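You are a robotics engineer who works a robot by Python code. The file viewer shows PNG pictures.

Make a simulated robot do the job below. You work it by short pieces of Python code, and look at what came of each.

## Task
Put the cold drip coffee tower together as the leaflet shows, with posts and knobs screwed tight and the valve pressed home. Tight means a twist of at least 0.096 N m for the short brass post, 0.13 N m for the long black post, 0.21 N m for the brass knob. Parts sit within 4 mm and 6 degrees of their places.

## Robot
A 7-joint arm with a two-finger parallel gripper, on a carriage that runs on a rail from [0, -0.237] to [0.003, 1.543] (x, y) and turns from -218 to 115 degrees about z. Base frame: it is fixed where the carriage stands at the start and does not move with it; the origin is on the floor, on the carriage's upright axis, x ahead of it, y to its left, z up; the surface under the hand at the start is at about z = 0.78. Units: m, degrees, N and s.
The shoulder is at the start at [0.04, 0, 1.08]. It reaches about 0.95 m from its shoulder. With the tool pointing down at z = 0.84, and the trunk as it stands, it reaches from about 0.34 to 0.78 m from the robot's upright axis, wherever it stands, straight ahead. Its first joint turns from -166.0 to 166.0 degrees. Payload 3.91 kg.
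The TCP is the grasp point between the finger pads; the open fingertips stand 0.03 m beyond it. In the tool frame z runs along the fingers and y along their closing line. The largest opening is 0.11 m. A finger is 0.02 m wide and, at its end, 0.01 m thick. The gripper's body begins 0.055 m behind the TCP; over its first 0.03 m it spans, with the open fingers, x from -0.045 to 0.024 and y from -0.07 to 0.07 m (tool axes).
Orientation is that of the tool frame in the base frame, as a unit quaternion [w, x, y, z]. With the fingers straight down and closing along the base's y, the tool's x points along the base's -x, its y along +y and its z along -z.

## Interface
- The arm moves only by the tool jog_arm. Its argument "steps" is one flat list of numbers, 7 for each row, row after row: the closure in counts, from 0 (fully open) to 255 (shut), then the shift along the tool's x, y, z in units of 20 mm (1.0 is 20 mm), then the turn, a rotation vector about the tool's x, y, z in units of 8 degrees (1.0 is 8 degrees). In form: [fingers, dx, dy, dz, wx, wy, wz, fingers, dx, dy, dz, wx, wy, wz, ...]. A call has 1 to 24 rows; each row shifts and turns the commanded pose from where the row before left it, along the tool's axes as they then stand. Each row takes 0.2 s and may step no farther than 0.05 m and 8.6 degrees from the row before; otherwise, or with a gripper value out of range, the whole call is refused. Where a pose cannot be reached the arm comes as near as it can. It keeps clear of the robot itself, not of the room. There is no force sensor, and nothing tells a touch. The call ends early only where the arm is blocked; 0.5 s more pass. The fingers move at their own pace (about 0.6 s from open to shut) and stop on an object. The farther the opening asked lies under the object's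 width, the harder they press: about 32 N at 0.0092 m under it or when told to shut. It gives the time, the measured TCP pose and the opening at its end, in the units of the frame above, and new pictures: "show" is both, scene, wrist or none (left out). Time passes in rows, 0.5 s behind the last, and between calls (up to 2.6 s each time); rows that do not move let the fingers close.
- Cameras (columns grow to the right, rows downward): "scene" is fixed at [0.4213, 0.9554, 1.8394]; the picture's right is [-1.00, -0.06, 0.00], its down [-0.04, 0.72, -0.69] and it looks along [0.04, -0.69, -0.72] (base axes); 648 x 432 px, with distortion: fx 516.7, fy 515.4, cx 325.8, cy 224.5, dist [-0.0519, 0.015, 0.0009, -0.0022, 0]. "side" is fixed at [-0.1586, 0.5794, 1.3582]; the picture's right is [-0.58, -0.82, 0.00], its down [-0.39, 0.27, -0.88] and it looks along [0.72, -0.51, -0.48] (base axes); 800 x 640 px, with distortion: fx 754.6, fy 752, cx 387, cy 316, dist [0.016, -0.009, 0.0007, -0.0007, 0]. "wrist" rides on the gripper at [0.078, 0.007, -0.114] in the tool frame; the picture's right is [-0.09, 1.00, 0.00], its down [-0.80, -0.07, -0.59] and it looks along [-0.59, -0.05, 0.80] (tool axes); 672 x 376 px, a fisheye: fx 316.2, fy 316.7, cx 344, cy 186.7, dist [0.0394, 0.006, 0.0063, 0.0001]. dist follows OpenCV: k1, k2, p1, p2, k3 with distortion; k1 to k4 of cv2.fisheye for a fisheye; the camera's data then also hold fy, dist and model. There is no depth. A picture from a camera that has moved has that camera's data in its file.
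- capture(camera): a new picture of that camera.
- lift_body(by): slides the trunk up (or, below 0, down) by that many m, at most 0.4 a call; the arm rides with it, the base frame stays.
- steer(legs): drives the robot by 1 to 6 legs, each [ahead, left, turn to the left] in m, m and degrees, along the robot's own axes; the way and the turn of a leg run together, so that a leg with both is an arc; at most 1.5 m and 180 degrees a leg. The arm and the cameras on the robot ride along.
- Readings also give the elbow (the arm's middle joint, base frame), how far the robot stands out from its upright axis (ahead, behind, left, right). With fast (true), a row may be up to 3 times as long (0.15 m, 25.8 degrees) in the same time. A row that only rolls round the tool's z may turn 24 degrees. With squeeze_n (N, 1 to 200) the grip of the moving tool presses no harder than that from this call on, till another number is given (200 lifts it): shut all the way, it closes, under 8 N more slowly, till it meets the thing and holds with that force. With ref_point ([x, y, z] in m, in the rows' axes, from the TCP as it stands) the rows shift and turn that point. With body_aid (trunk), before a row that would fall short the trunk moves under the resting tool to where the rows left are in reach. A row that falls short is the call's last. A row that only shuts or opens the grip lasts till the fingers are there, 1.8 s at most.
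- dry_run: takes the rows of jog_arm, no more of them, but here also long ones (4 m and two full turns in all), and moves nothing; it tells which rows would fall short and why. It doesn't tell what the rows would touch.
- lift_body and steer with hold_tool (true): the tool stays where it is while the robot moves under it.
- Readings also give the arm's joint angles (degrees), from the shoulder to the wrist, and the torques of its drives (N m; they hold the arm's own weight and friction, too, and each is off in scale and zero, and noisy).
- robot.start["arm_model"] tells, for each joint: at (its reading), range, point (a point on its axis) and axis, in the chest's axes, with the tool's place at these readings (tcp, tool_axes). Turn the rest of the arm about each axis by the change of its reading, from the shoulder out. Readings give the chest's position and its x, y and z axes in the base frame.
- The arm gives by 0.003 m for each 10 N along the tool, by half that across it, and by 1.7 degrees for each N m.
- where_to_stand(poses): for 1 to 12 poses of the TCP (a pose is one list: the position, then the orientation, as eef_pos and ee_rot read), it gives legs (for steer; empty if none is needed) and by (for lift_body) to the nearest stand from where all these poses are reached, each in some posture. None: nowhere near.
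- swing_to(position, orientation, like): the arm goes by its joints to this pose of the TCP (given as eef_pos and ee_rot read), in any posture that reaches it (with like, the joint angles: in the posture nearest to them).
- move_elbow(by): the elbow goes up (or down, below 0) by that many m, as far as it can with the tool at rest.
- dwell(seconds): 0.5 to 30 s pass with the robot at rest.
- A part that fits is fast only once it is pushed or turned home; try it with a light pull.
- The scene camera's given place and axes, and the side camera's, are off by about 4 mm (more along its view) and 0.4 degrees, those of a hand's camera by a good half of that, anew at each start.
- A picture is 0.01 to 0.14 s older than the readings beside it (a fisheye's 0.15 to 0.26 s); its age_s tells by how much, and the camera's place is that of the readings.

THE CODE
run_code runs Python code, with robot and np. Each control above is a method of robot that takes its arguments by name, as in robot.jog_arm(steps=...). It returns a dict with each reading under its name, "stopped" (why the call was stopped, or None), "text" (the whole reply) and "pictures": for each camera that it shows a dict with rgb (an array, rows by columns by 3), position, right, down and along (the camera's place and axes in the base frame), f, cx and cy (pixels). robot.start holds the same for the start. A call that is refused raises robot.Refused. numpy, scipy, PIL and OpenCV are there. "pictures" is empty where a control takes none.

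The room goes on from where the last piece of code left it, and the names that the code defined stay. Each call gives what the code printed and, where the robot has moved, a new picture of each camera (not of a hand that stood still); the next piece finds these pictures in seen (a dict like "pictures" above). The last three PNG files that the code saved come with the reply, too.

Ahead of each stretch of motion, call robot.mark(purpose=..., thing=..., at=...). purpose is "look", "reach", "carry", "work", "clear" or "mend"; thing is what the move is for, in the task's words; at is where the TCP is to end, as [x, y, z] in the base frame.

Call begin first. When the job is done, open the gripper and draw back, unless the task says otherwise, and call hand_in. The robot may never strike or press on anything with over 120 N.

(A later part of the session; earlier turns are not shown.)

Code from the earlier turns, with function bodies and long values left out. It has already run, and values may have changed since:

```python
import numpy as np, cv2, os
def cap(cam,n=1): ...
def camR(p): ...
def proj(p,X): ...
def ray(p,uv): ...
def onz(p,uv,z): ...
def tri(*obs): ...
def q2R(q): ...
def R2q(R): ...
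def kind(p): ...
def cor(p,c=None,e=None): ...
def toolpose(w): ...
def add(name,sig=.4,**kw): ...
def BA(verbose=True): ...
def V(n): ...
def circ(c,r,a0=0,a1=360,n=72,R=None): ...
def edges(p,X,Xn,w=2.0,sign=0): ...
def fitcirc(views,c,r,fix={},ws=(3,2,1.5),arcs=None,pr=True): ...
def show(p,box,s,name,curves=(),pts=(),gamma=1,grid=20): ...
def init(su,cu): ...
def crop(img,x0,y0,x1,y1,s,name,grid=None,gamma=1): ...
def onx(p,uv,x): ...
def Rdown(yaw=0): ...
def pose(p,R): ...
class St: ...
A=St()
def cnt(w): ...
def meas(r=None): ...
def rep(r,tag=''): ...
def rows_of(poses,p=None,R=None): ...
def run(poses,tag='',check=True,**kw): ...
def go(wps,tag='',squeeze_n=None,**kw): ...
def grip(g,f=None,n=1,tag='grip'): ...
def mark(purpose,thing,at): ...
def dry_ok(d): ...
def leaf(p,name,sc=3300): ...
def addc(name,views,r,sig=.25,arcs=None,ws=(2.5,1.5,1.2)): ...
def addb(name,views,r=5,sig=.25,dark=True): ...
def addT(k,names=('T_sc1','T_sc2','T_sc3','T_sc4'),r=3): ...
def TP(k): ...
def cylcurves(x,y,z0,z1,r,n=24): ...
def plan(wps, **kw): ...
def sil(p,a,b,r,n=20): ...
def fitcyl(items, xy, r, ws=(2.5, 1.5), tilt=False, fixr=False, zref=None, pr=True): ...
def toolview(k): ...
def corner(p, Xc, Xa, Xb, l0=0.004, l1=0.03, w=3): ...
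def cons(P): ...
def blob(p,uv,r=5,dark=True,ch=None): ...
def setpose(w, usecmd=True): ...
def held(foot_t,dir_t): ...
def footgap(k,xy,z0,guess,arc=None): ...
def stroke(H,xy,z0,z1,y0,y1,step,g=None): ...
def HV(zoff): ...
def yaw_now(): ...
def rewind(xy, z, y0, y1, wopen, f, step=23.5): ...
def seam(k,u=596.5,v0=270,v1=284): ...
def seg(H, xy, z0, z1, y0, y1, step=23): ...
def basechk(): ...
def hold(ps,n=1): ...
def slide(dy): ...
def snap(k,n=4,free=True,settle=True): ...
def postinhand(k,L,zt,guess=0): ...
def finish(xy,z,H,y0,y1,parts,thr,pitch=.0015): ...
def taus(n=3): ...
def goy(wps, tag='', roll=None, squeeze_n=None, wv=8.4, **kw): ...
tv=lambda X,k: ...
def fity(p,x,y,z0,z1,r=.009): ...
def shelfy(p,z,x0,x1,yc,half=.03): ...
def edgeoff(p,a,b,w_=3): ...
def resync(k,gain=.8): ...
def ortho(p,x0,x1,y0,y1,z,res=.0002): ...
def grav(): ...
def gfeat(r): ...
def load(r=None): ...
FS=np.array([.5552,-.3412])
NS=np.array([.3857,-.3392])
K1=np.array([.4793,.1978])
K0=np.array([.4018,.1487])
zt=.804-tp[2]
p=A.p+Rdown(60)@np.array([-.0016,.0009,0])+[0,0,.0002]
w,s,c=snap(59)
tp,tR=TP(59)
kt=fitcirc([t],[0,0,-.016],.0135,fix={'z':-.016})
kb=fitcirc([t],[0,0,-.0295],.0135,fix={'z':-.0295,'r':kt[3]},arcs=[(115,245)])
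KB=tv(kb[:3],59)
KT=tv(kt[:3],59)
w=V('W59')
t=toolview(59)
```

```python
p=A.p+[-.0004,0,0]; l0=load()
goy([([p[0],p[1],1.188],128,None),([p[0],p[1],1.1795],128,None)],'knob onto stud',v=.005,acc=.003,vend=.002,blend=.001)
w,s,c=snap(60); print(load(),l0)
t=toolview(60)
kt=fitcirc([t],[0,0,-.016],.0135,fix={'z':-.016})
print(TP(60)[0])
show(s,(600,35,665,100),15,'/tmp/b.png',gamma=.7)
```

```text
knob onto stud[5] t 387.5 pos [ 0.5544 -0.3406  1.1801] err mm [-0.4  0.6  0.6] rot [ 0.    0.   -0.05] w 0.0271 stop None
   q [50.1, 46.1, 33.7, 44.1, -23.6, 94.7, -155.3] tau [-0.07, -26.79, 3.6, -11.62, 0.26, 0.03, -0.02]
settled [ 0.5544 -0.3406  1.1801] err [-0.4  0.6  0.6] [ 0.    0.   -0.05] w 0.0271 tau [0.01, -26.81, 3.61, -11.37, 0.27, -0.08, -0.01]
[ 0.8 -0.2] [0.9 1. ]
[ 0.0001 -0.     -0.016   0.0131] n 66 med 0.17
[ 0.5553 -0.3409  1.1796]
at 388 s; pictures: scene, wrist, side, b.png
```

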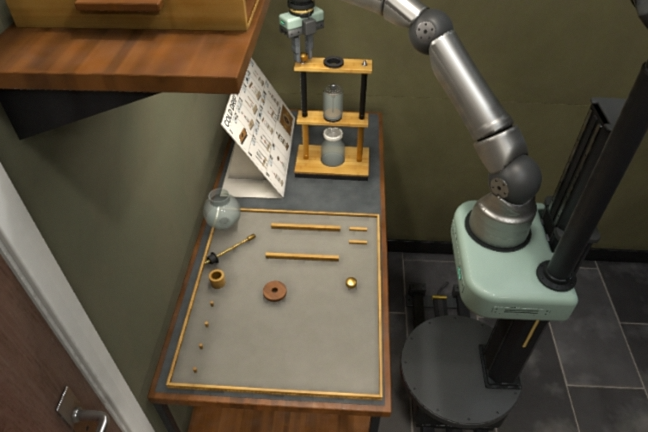

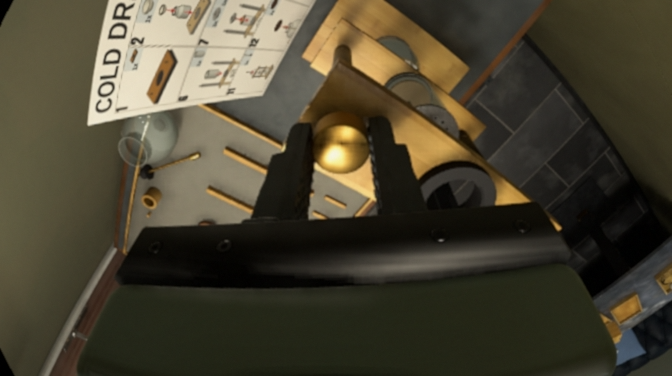

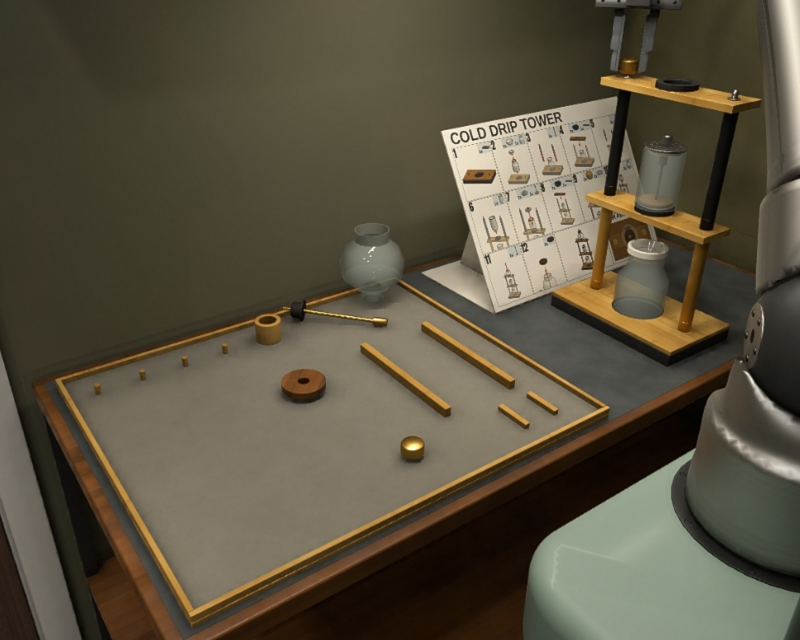

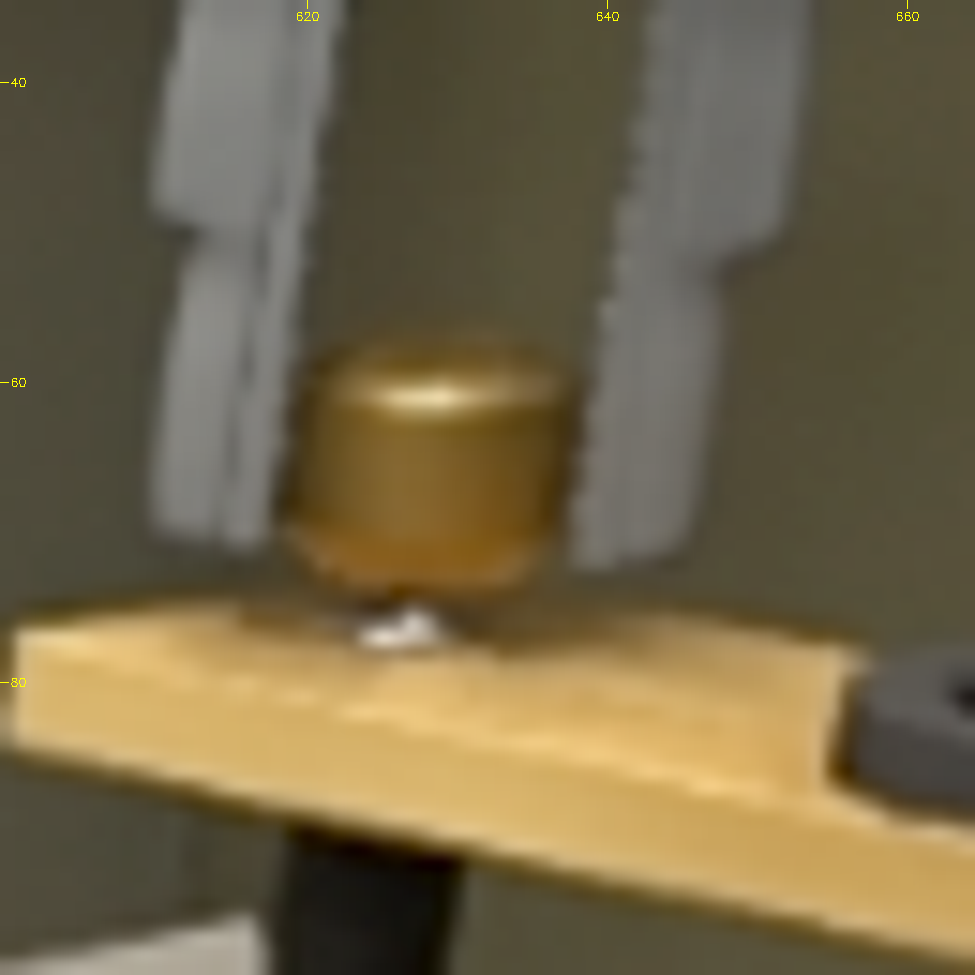

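```python
xy=A.p[:2].copy(); H=HV(0)
mark('work','brass knob',[*xy,1.1735])
ps=stroke(H,xy,1.1795,1.178,128,104,8)+stroke(H,xy,1.178,1.1767,104,-196,23.2)
run(ps,'screw'); A.yaw=-196; print(load())
w,s,c=snap(61); print(load()); print(TP(61)[0])
kt=fitcirc([toolview(61)],[0,0,-.016],.0135,fix={'z':-.016})
show(s,(600,35,665,100),15,'/tmp/b.png',gamma=.7); basechk()
```

```text
screw[16] t 391.8 pos [ 0.5549 -0.3414  1.179 ] err mm [ 0.1 -0.2  2.3] rot [0.15 0.21 0.13] w 0.0271 stop None
   q [28.7, 44.7, -21.5, 43.8, 14.8, 93.6, 152.5] tau [-1.03, -23.99, -0.19, -11.19, 0.65, -0.24, 0.02]
[5.5 0.7]
settled [ 0.5549 -0.3415  1.179 ] err [ 0.1 -0.3  2.3] [ 0.15  0.21 -0.21] w 0.0271 tau [-0.69, -24.29, 0.14, -10.94, 0.59, -0.31, 0.02]
[5.1 1.4]
[ 0.5555 -0.3417  1.1779]
[-0.0004 -0.0001 -0.016   0.0135] n 57 med 0.18
   base corners [ 0.74 -0.48] [ 0.13 -0.41]
at 392 s; pictures: scene, wrist, side, b.png
```

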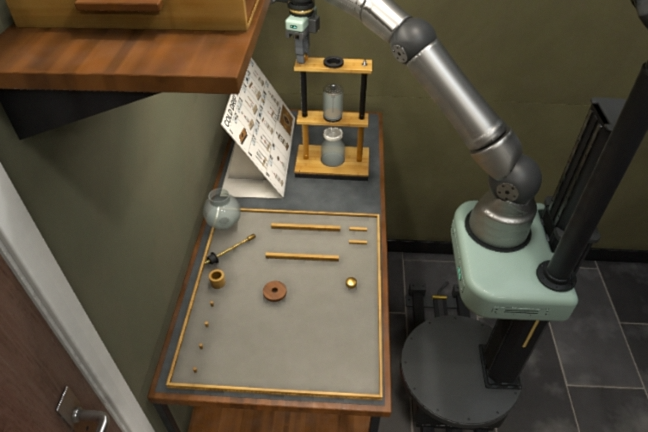

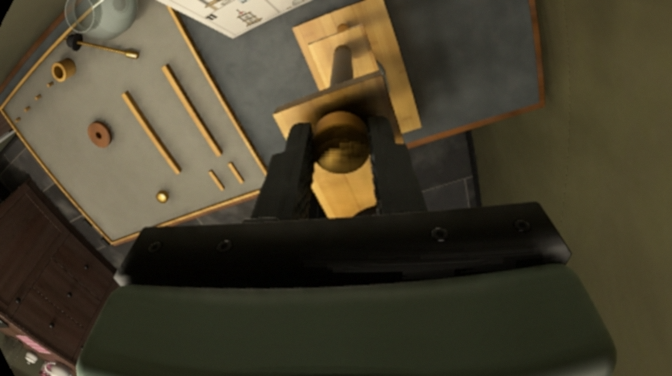

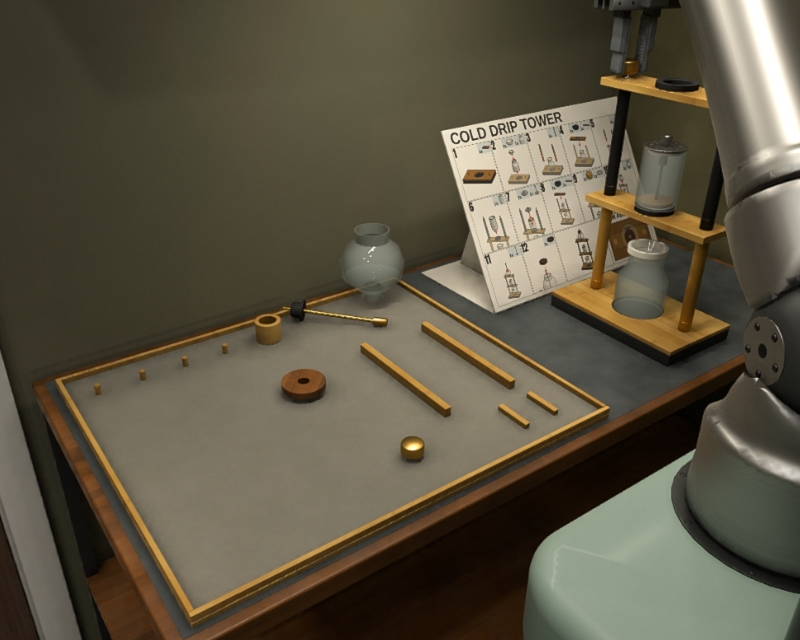

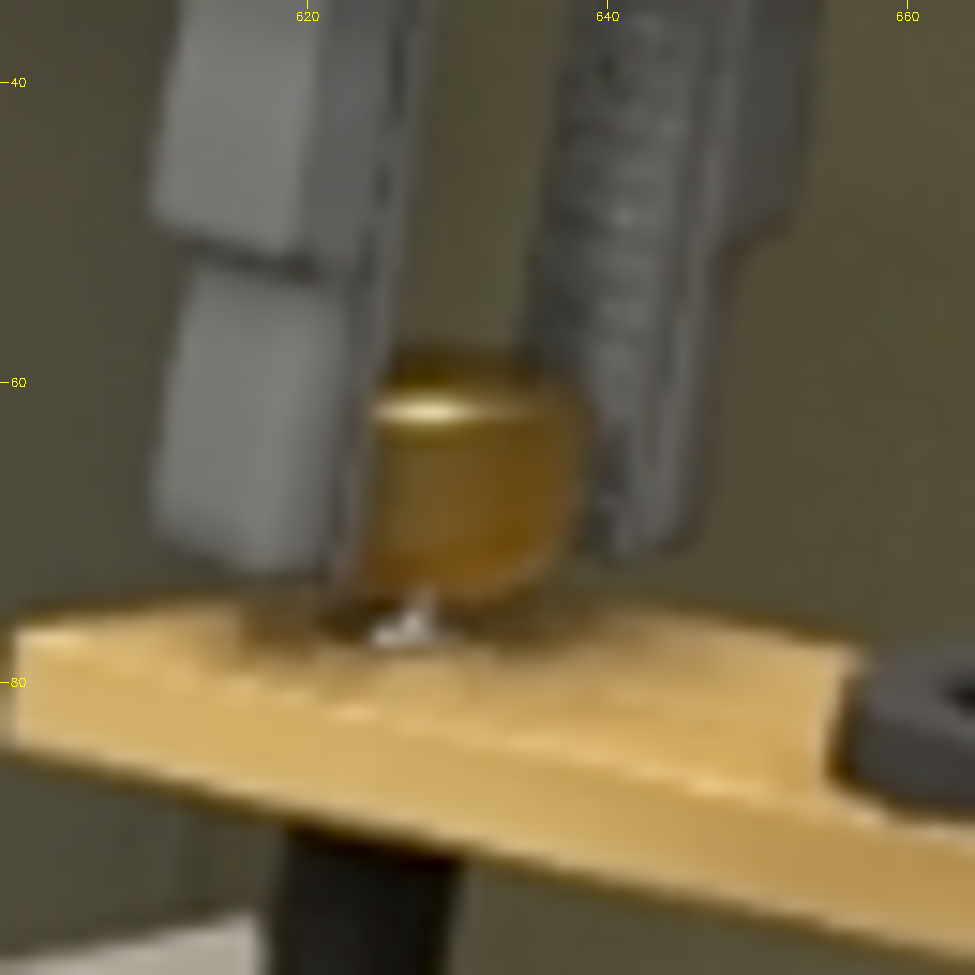

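```python
z=1.1772; TOT=324; y=-196
for i in range(2):
    rewind(xy,z,y,136,.04,22); print(load())
    r=run(stroke(H,xy,z,z-.0014,136,-208,23),'screw'); z-=.0014; y=-208; TOT+=344; A.yaw=y; print(load(),TOT)
w,s,c=snap(62); print(load()); print(TP(62)[0])
kt=fitcirc([toolview(62)],[0,0,-.016],.0135,fix={'z':-.016})
show(s,(600,35,665,100),15,'/tmp/b.png',gamma=.7); basechk()
```

```text
rewind[18] t 397.4 pos [ 0.5552 -0.3409  1.1762] err mm [ 0.4  0.3 -1. ] rot [-0.13  0.3   0.21] w 0.0273 stop None
   q [50.0, 46.1, 33.4, 44.4, -23.7, 94.4, -163.4] tau [0.37, -26.54, 3.33, -10.6, 0.21, 0.08, -0.03]
[1.1 2.2]
screw[15] t 400.9 pos [ 0.5542 -0.3405  1.1755] err mm [-0.6  0.7 -0.3] rot [-0.03 -0.11 -0.13] w 0.0273 stop None
   q [27.8, 44.4, -23.3, 45.0, 16.1, 92.8, 164.0] tau [-0.25, -26.1, -0.6, -11.77, 0.36, 0.22, -0.02]
[ 1.8 -0.6] 668
rewind[18] t 405.7 pos [ 0.5543 -0.3408  1.1757] err mm [-0.5  0.4 -0.1] rot [-0.06  0.15  0.21] w 0.0271 stop None
   q [50.4, 46.2, 34.2, 44.7, -24.0, 94.3, -163.3] tau [0.29, -26.05, 3.46, -11.0, 0.23, 0.1, -0.02]
[1.8 1.2]
screw[15] t 409.1 pos [ 0.5541 -0.3413  1.1726] err mm [-0.7 -0.1 -1.8] rot [-0.14 -0.08  0.23] w 0.0271 stop None
   q [27.6, 44.4, -23.5, 45.5, 16.1, 92.4, 163.8] tau [-0.15, -25.97, -0.92, -11.65, 0.31, 0.22, -0.01]
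[ 2.  -0.4] 1012
settled [ 0.5541 -0.3414  1.1726] err [-0.7 -0.2 -1.8] [-0.11  0.03  0.23] w 0.0271 tau [0.37, -26.53, -0.47, -11.32, 0.22, 0.15, -0.07]
[1.2 0.6]
[ 0.5555 -0.3413  1.1737]
[ 0.0014 -0.0003 -0.016   0.0137] n 62 med 0.29
   base corners [ 0.61 -0.47] [ 0.09 -0.41]
at 410 s; pictures: scene, wrist, side, b.png
```

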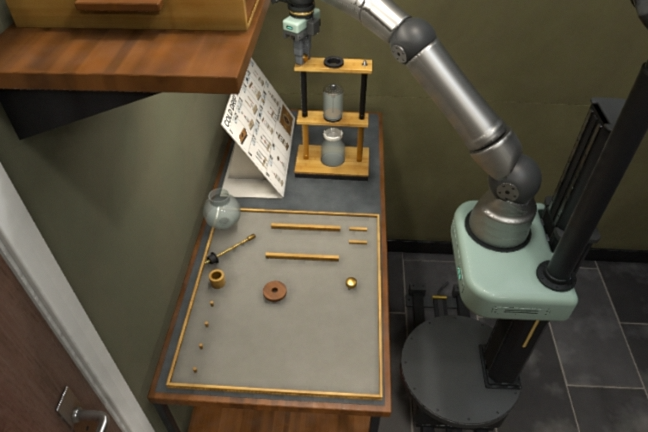

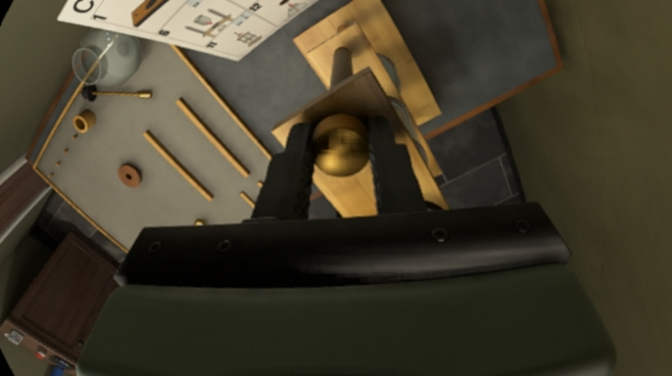

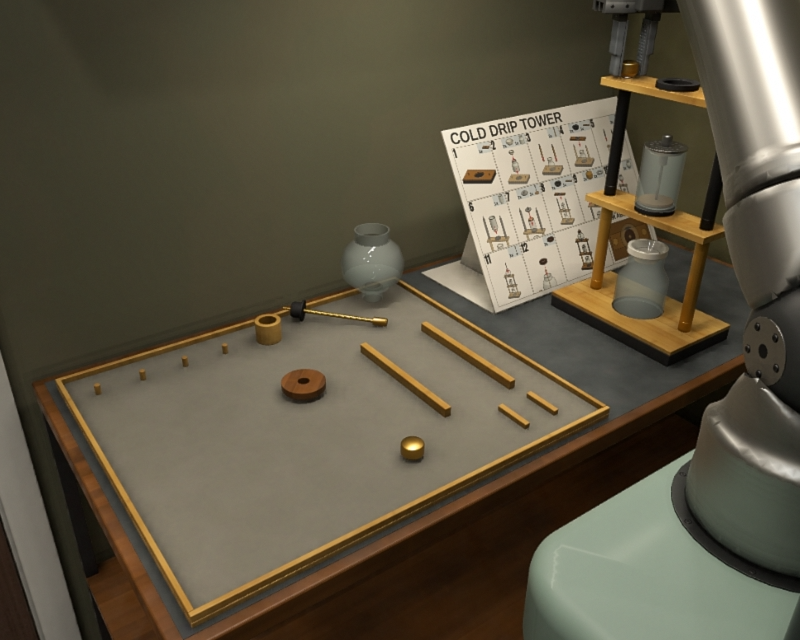

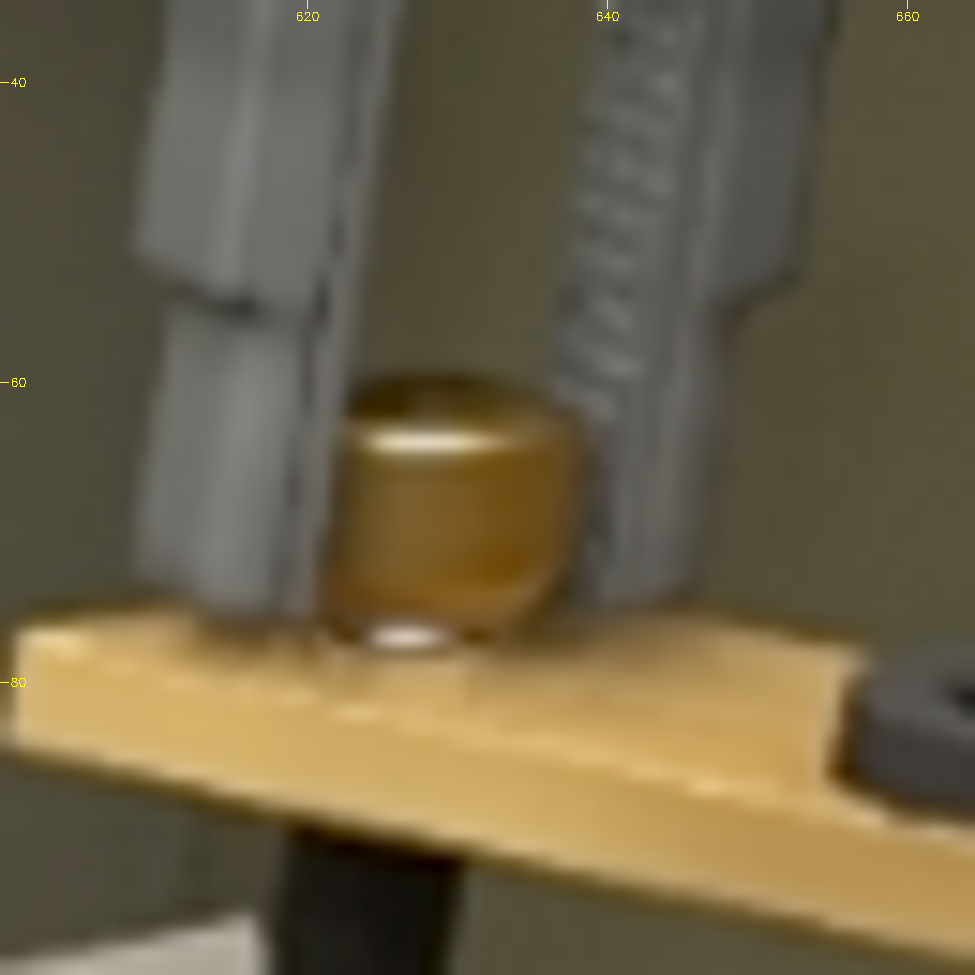

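```python
z=1.1748
rewind(xy,z,y,136,.04,200); print(load())
r=run(seg(H,xy,z,z-.0014,136,-208),'screw'); z-=.0014; y=-208; TOT+=344; A.yaw=y; print(load(),TOT)
if r['joint torques'][6]<.1:
    rewind(xy,z,y,60,.04,200); y=60
    ok,y2,z=finish(xy,z,H,y,-208,[110,50,50,50],.12); TOT+=y-y2; y=y2; A.yaw=y
    print(ok,y,TOT,load())
basechk()
```

```text
rewind[18] t 414.1 pos [ 0.5543 -0.3413  1.1728] err mm [-0.5 -0.1 -2. ] rot [-0.11  0.04  0.06] w 0.0272 stop None
   q [50.5, 46.1, 34.2, 45.0, -24.0, 94.0, -163.1] tau [-0.12, -25.61, 3.39, -10.38, 0.26, 0.14, 0.01]
[2.7 2.7]
screw[17] t 417.9 pos [ 0.5547 -0.3404  1.1737] err mm [-0.1  0.8  0.3] rot [ 0.    0.   -0.13] w 0.0272 stop None
   q [27.3, 44.4, -24.1, 45.9, 16.6, 92.1, 163.7] tau [0.07, -24.78, -0.94, -9.2, 0.28, 0.23, 0.04]
[4.  6.5] 1356
rewind[15] t 421.8 pos [ 0.5547 -0.3409  1.1721] err mm [-0.1  0.3 -1.3] rot [-0.36 -0.07  0.16] w 0.0272 stop None
   q [45.9, 44.0, 21.7, 46.0, -15.1, 91.8, -90.7] tau [0.62, -26.01, 2.39, -11.47, 0.15, 0.32, 0.0]
screw[7] t 423.5 pos [ 0.5559 -0.3405  1.173 ] err mm [1.1 0.7 0.1] rot [-0.42  0.19  0.46] w 0.0273 stop None
   q [38.8, 43.2, 4.4, 45.5, -3.4, 91.4, 13.8] tau [-0.82, -26.77, 1.61, -10.67, 0.66, 0.38, 0.22]
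   yaw -50 tau7 0.22
True -50 1466 [0.9 2.9]
   base corners [ 0.71 -0.47] [ 0.11 -0.41]
at 423 s; pictures: scene, wrist, side
```

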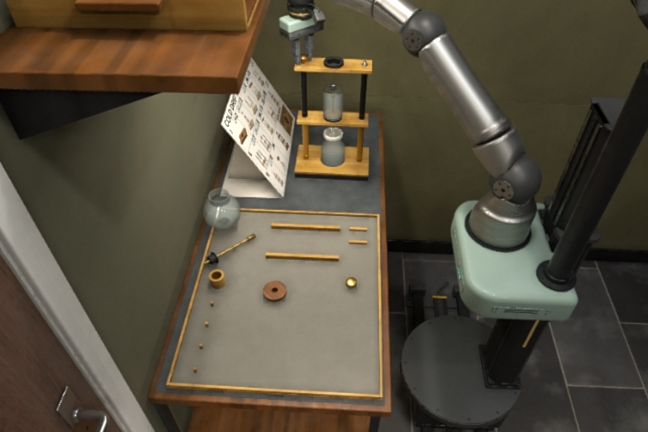

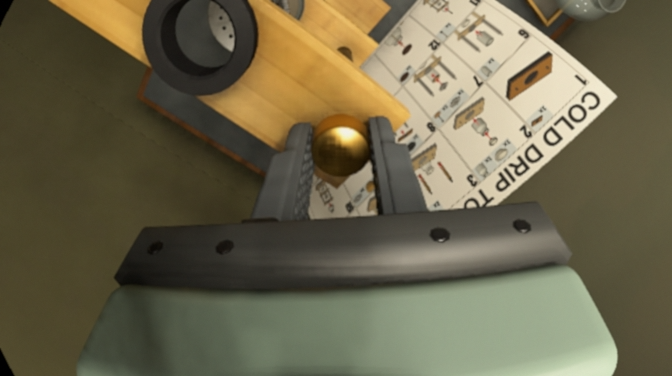

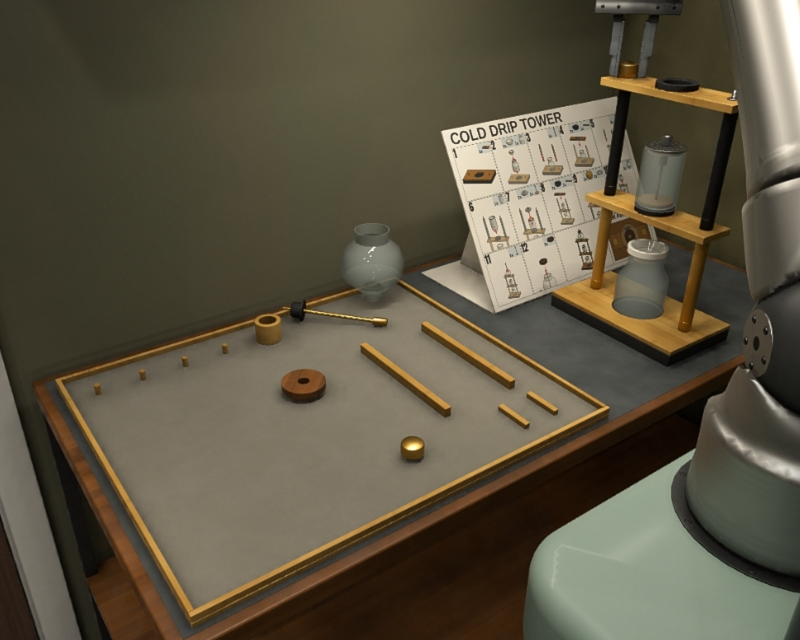

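```python
r=run(stroke(H,xy,z,z,y,y-50,7.2),'tighten'); y-=50; A.yaw=y
print(taus(1)); basechk()
print([ (l[0],l[3]['joint torques'][6]) for l in A.log if 'tighten' in l[0]])
```

```text
tighten[7] t 425.2 pos [ 0.5549 -0.3403  1.1713] err mm [ 0.1  0.9 -1.6] rot [-0.23  0.1   0.43] w 0.0267 stop None
   q [35.0, 43.0, -4.8, 46.0, 3.1, 91.0, 61.1] tau [0.78, -26.29, -0.01, -11.04, 0.13, 0.03, 0.23]
[0.95, -26.1, 0.2, -11.73, 0.09, 0.09, 0.11] [-0.32  0.03  0.18] 61.3
[  0.95 -26.1    0.2  -11.73   0.09   0.09   0.11]
   base corners [ 0.7  -0.51] [ 0.09 -0.42]
[('tighten[4]', 0.14), ('tighten[4]', 0.17), ('tighten[3]', 0.06), ('tighten[4]', 0.24), ('tighten[5]', 0.16), ('tighten[4]', 0.17), ('tighten[7]', 0.17), ('tighten[7]', 0.23)]
at 426 s; pictures: scene, wrist, side
```

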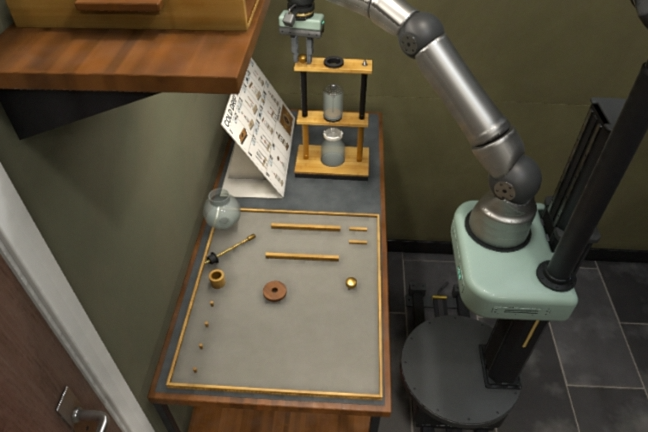

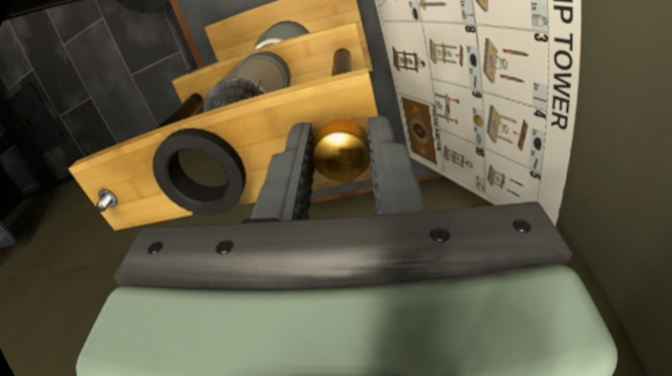

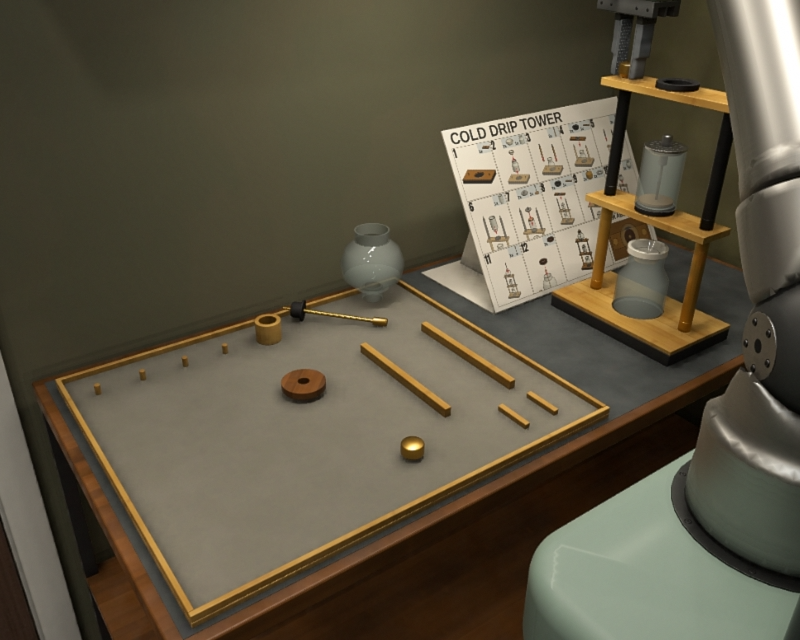

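```python
p=A.p.copy()
mark('clear','brass knob',[p[0],p[1],1.21])
grip(cnt(.044),200)
goy([([p[0],p[1],1.212],-97,None),([.545,-.27,1.208],-82,None)],'leave knob1',blend=.02,vend=.03)
mark('reach','brass knob',[*K0,.8205])
goy([([.41,.13,.92],35,None),([*K0,.87],42,None),([*K0,.8207],42,None)],'to knob0',blend=.03,acc=.03,vend=.008)
w,s,c=snap(63); print(load())
t=toolview(63); tp,tR=TP(63); print(tp)
zt=.804-tp[2]
kt=fitcirc([t],[0,0,zt],.0135,fix={'z':zt}); kb=fitcirc([t],[0,0,zt-.0135],.0135,fix={'z':zt-.0135,'r':kt[3]},arcs=[(115,245)])
show(t,(270,70,410,200),7,'/tmp/a.png',curves=[circ(kt[:3],kt[3]),circ(kb[:3],kb[3])],gamma=.7)
show(c,(285,40,385,90),10,'/tmp/b.png',gamma=.7)
```

```text
grip[1] t 426.5 pos [ 0.5552 -0.3414  1.1726] err mm [ 0.4 -0.2 -0.3] rot [-0.16  0.01  0.02] w 0.0437 stop None
   q [35.1, 43.1, -4.8, 45.8, 3.2, 91.1, 61.4] tau [0.69, -26.16, 0.48, -12.01, 0.23, 0.17, -0.02]
leave knob1[5] t 428.0 pos [ 0.5443 -0.2692  1.2063] err mm [-0.7  0.8 -1.7] rot [-0.31 -0.18  0.03] w 0.0437 stop None
   q [31.2, 32.3, -1.9, 58.7, 0.9, 88.7, 49.3] tau [0.84, -22.7, 0.7, -11.95, 0.28, 0.18, 0.03]
to knob0[20] t 432.2 pos [0.4011 0.1475 0.819 ] err mm [-0.7 -1.2 -1.7] rot [-0.25  0.02 -0.06] w 0.0437 stop None
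   q [-3.3, 37.0, 13.6, 130.2, -31.7, 16.0, 2.9] tau [0.11, -19.16, 1.79, -3.55, 0.12, 0.08, 0.01]
settled [0.4008 0.1475 0.8193] err [-1.  -1.2 -1.4] [-0.25  0.02 -0.06] w 0.0437 tau [0.56, -18.77, 2.1, -3.98, 0.2, 0.16, -0.01]
[0.4 0.7]
[0.4017 0.1481 0.8195]
[ 0.0003  0.0026 -0.0155  0.0133] n 64 med 0.14
[-0.0008  0.0028 -0.029   0.0133] n 72 med 0.22
at 433 s; pictures: scene, wrist, side, a.png, b.png
```

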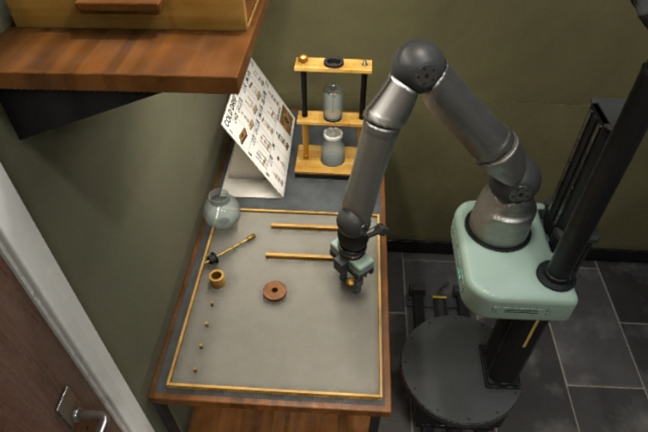

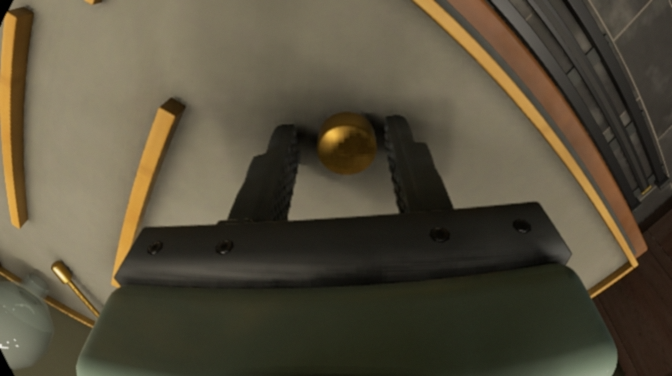

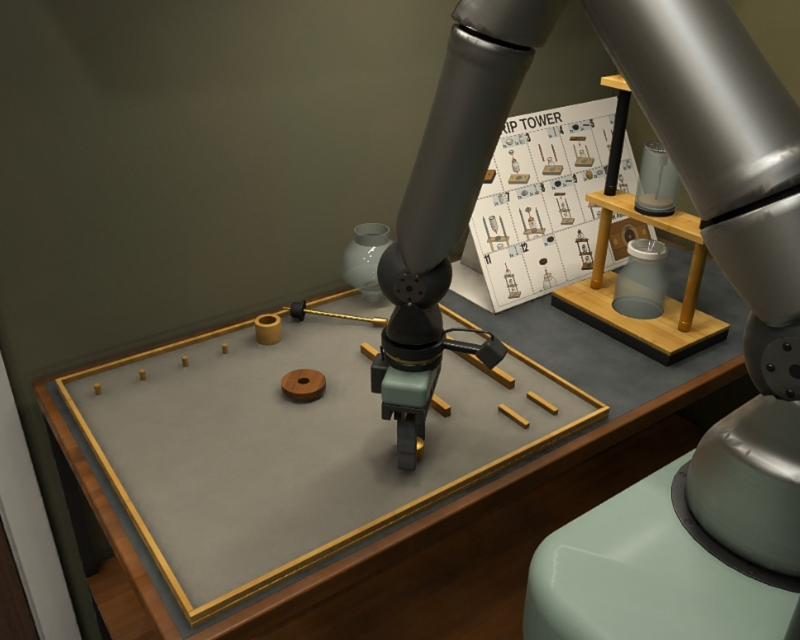

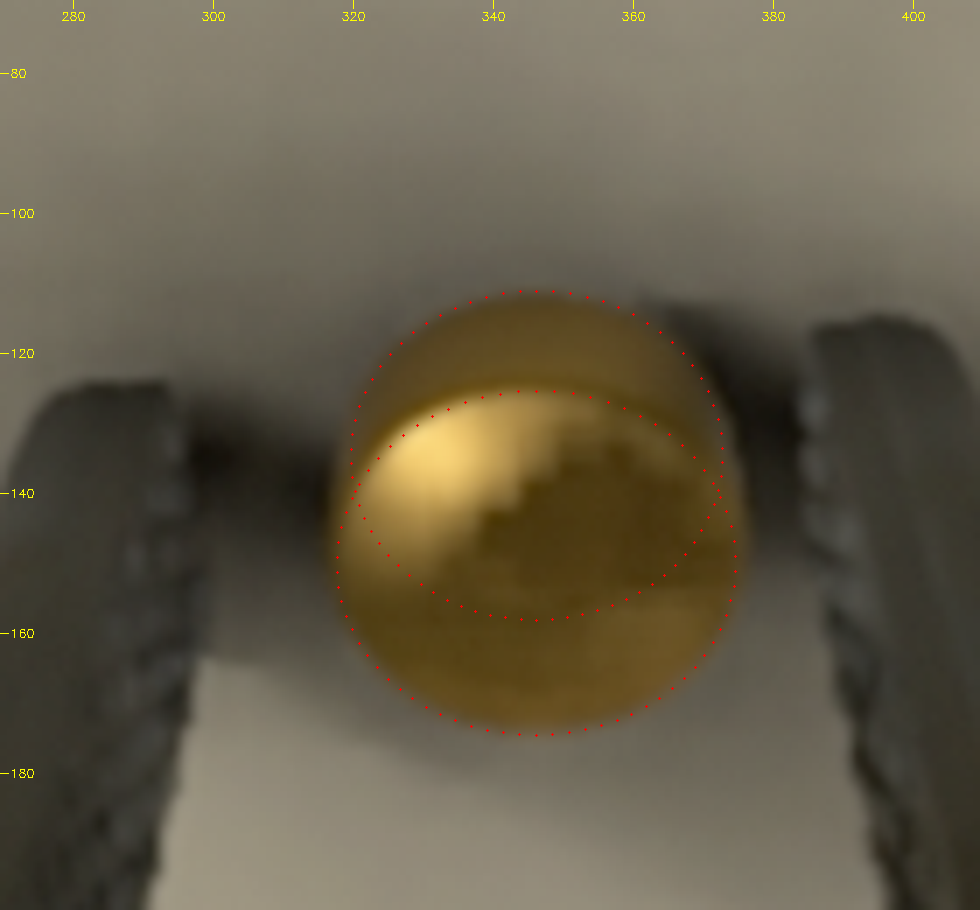

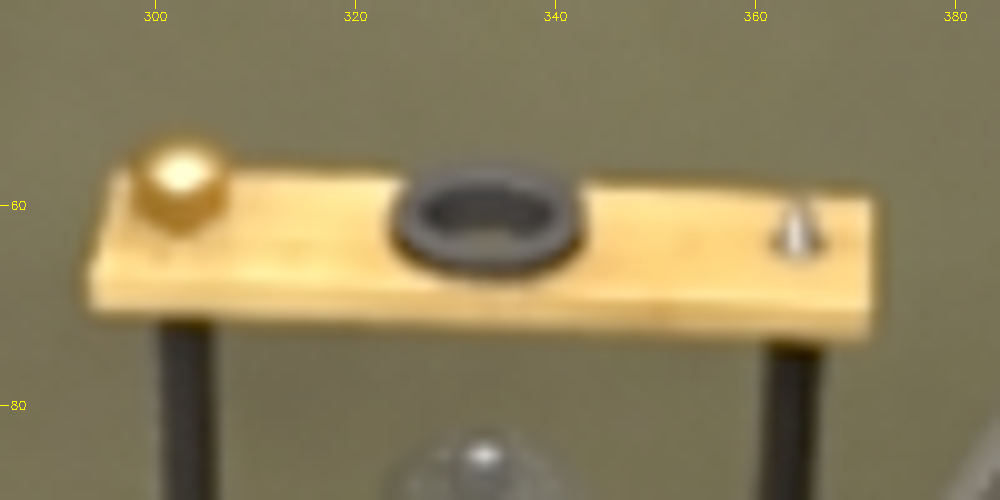

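```python
p=A.p+Rdown(42)@np.array([0,.0026,0])+[0,0,.0002]
run([(p,A.R,A.g),(p,A.R,255)],'grip knob0',squeeze_n=22)
assert .024<A.r['width']<.029
mark('carry','brass knob',[*NS,1.18])
goy([([p[0],p[1],.87],45,None),([.39,-.24,1.21],110,None),([*NS,1.225],121,None),([*NS,1.194],121,None)],'carry knob0',blend=.035,vend=.008)
w,s,c=snap(64); print(load())
t=toolview(64); tp,tR=TP(64); print(tp)
kt=fitcirc([t],[0,0,-.016],.0135,fix={'z':-.016}); kb=fitcirc([t],[0,0,-.0295],.0135,fix={'z':-.0295,'r':kt[3]},arcs=[(115,245)])
KB=tv(kb[:3],64); KT=tv(kt[:3],64); print(KB,KT)
wa=fitcirc([w],[*NS,1.1405],.0078,fix={'z':1.1405,'r':.0078},arcs=[(-105,-10)],ws=(2,1.5))
show(w,(270,60,410,190),7,'/tmp/a.png',curves=[circ(KT,kt[3]),circ(KB,kb[3]),circ(wa[:3],.0078)],gamma=.7)
show(s,(705,45,770,110),15,'/tmp/b.png',gamma=.7,curves=[circ(KB,kb[3]),circ(KT,kt[3]),circ([*wa[:2],1.152],.003)])
```

```text
grip knob0[2] t 433.6 pos [0.4003 0.1503 0.8189] err mm [ 0.2 -0.3 -2. ] rot [-0.25  0.02 -0.06] w 0.0271 stop None
   q [-3.7, 36.8, 13.4, 130.5, -31.6, 15.9, 3.2] tau [0.87, -18.41, 1.95, -3.67, 0.18, 0.14, -0.05]
carry knob0[20] t 437.9 pos [ 0.3869 -0.3377  1.1936] err mm [ 1.2  1.5 -0.4] rot [0.11 0.2  0.18] w 0.027 stop None
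   q [71.8, 21.5, 32.6, 81.3, -11.6, 80.7, -160.3] tau [0.93, -18.98, 2.59, -11.77, 0.23, 0.04, 0.0]
settled [ 0.3868 -0.3375  1.1939] err [ 1.1  1.7 -0.1] [0.11 0.2  0.18] w 0.027 tau [0.43, -18.63, 2.68, -12.01, 0.19, 0.13, -0.01]
[-0.8 -1.1]
[ 0.3865 -0.3387  1.1938]
[ 0.0002  0.0001 -0.016   0.0134] n 70 med 0.28
[-0.0006 -0.0002 -0.0295  0.0134] n 72 med 0.37
[ 0.387  -0.3391  1.1643] [ 0.3863 -0.3386  1.1778]
[ 0.3846 -0.3387  1.1405  0.0078] n 71 med 0.27
at 438 s; pictures: scene, wrist, side, a.png, b.png
```

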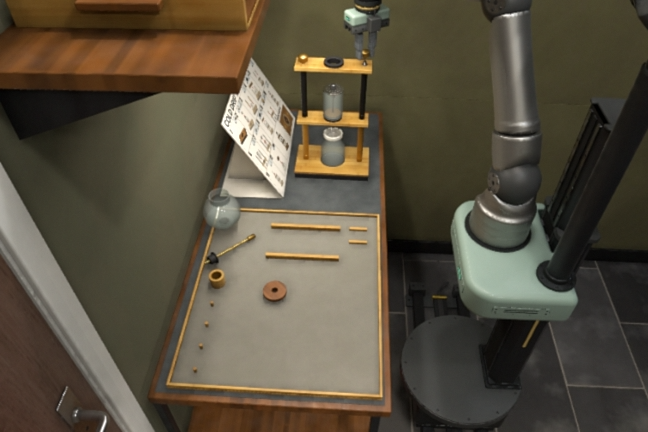

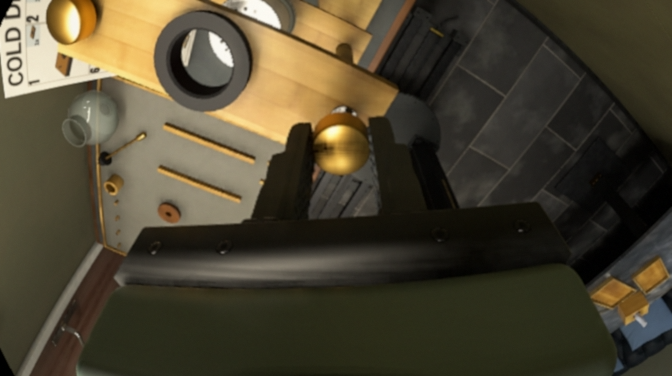

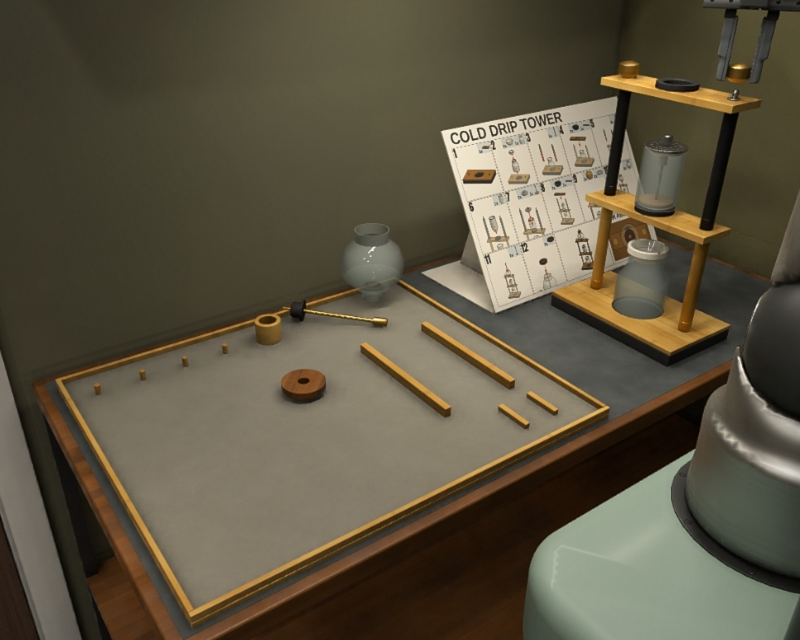

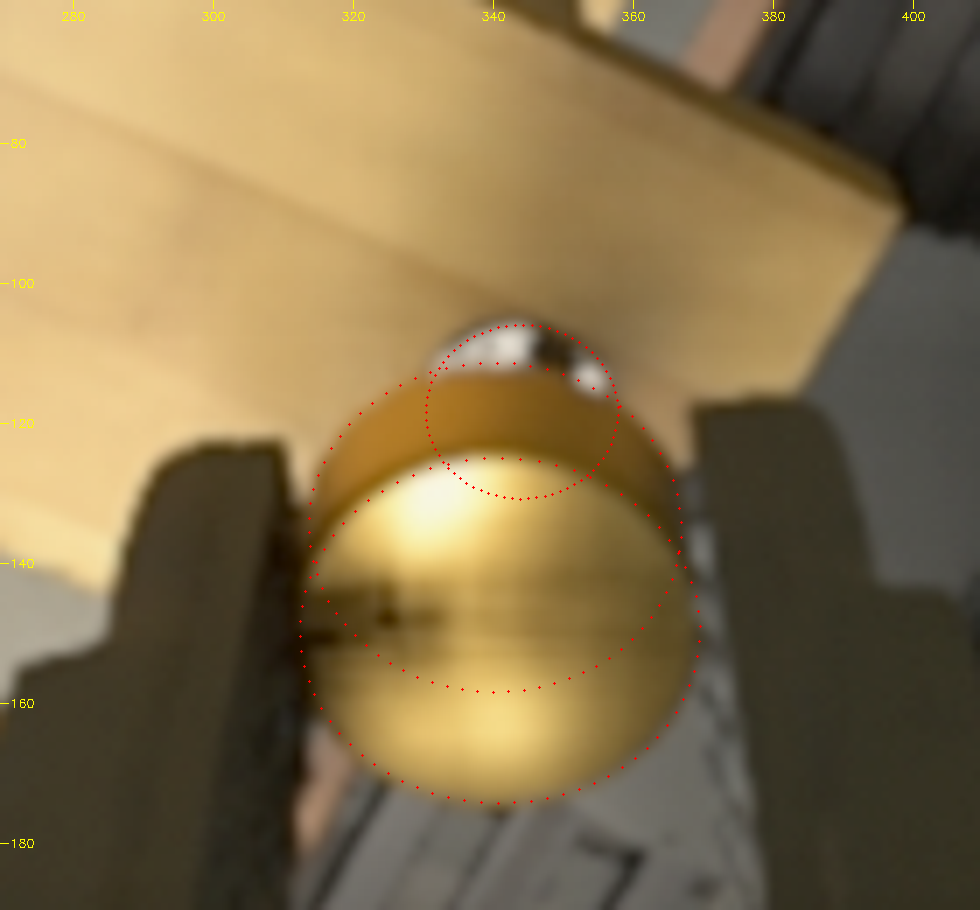

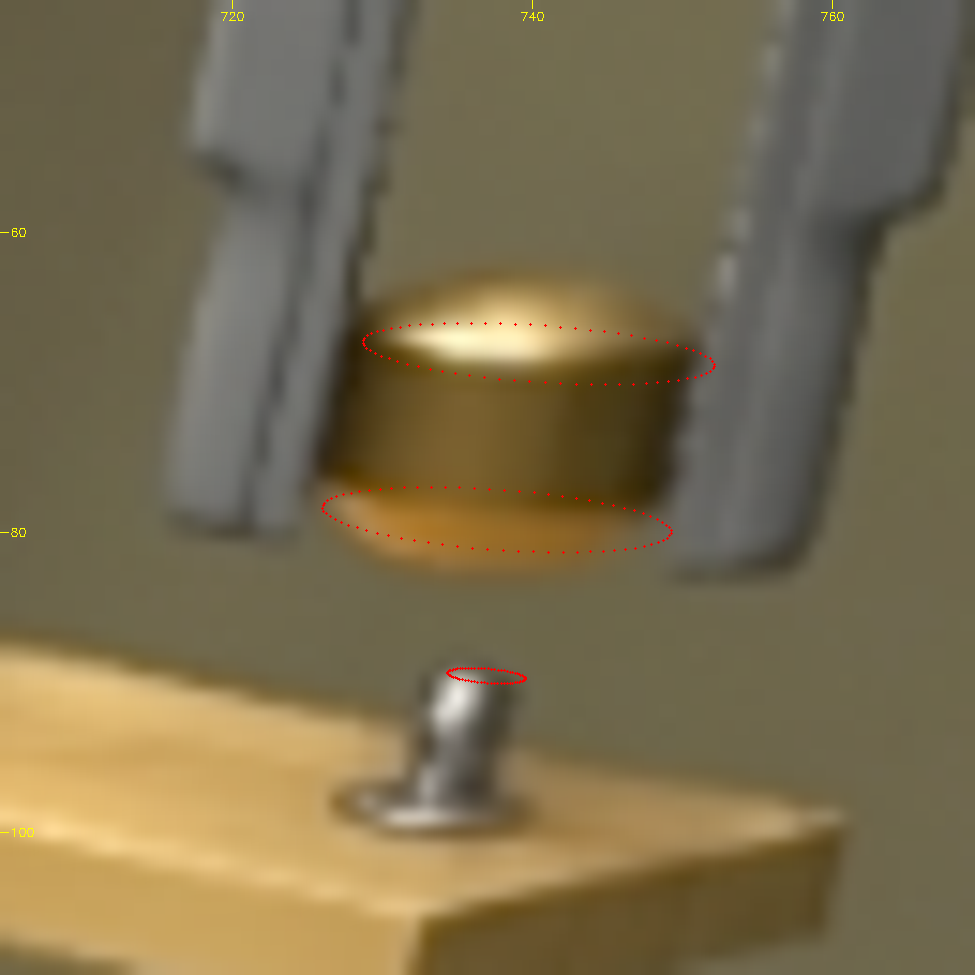

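```python
p=A.p+[-.0012,-.0001,0]; l0=load()
goy([([p[0],p[1],1.188],121,None),([p[0],p[1],1.1793],121,None)],'knob onto stud',v=.005,acc=.003,vend=.002,blend=.001)
w,s,c=snap(65); print(load(),l0)
kt=fitcirc([toolview(65)],[0,0,-.016],.0135,fix={'z':-.016})
print(TP(65)[0])
show(s,(705,55,770,120),15,'/tmp/b.png',gamma=.7)
xy=A.p[:2].copy()
ps=stroke(H,xy,1.1793,1.178,121,97,8)+stroke(H,xy,1.178,1.1767,97,-222,23)
print(robot.dry_run(steps=rows_of(ps))['text'])
```

```text
knob onto stud[5] t 439.6 pos [ 0.3857 -0.3382  1.178 ] err mm [ 1.2  1.1 -1.3] rot [0.27 0.24 0.18] w 0.027 stop None
   q [72.1, 21.5, 32.4, 83.6, -11.6, 78.4, -160.3] tau [0.62, -18.82, 2.81, -12.05, 0.25, -0.1, -0.06]
settled [ 0.3857 -0.3383  1.1783] err [ 1.2  1.  -1. ] [0.27 0.24 0.18] w 0.027 tau [0.28, -18.46, 2.84, -12.51, 0.25, -0.06, -0.02]
[-0.1 -2.5] [-0.8 -1.1]
[ 0.0004 -0.     -0.016   0.0135] n 67 med 0.19
[ 0.3854 -0.3388  1.1789]
every row is in reach
at 440 s; pictures: scene, wrist, side, b.png
```

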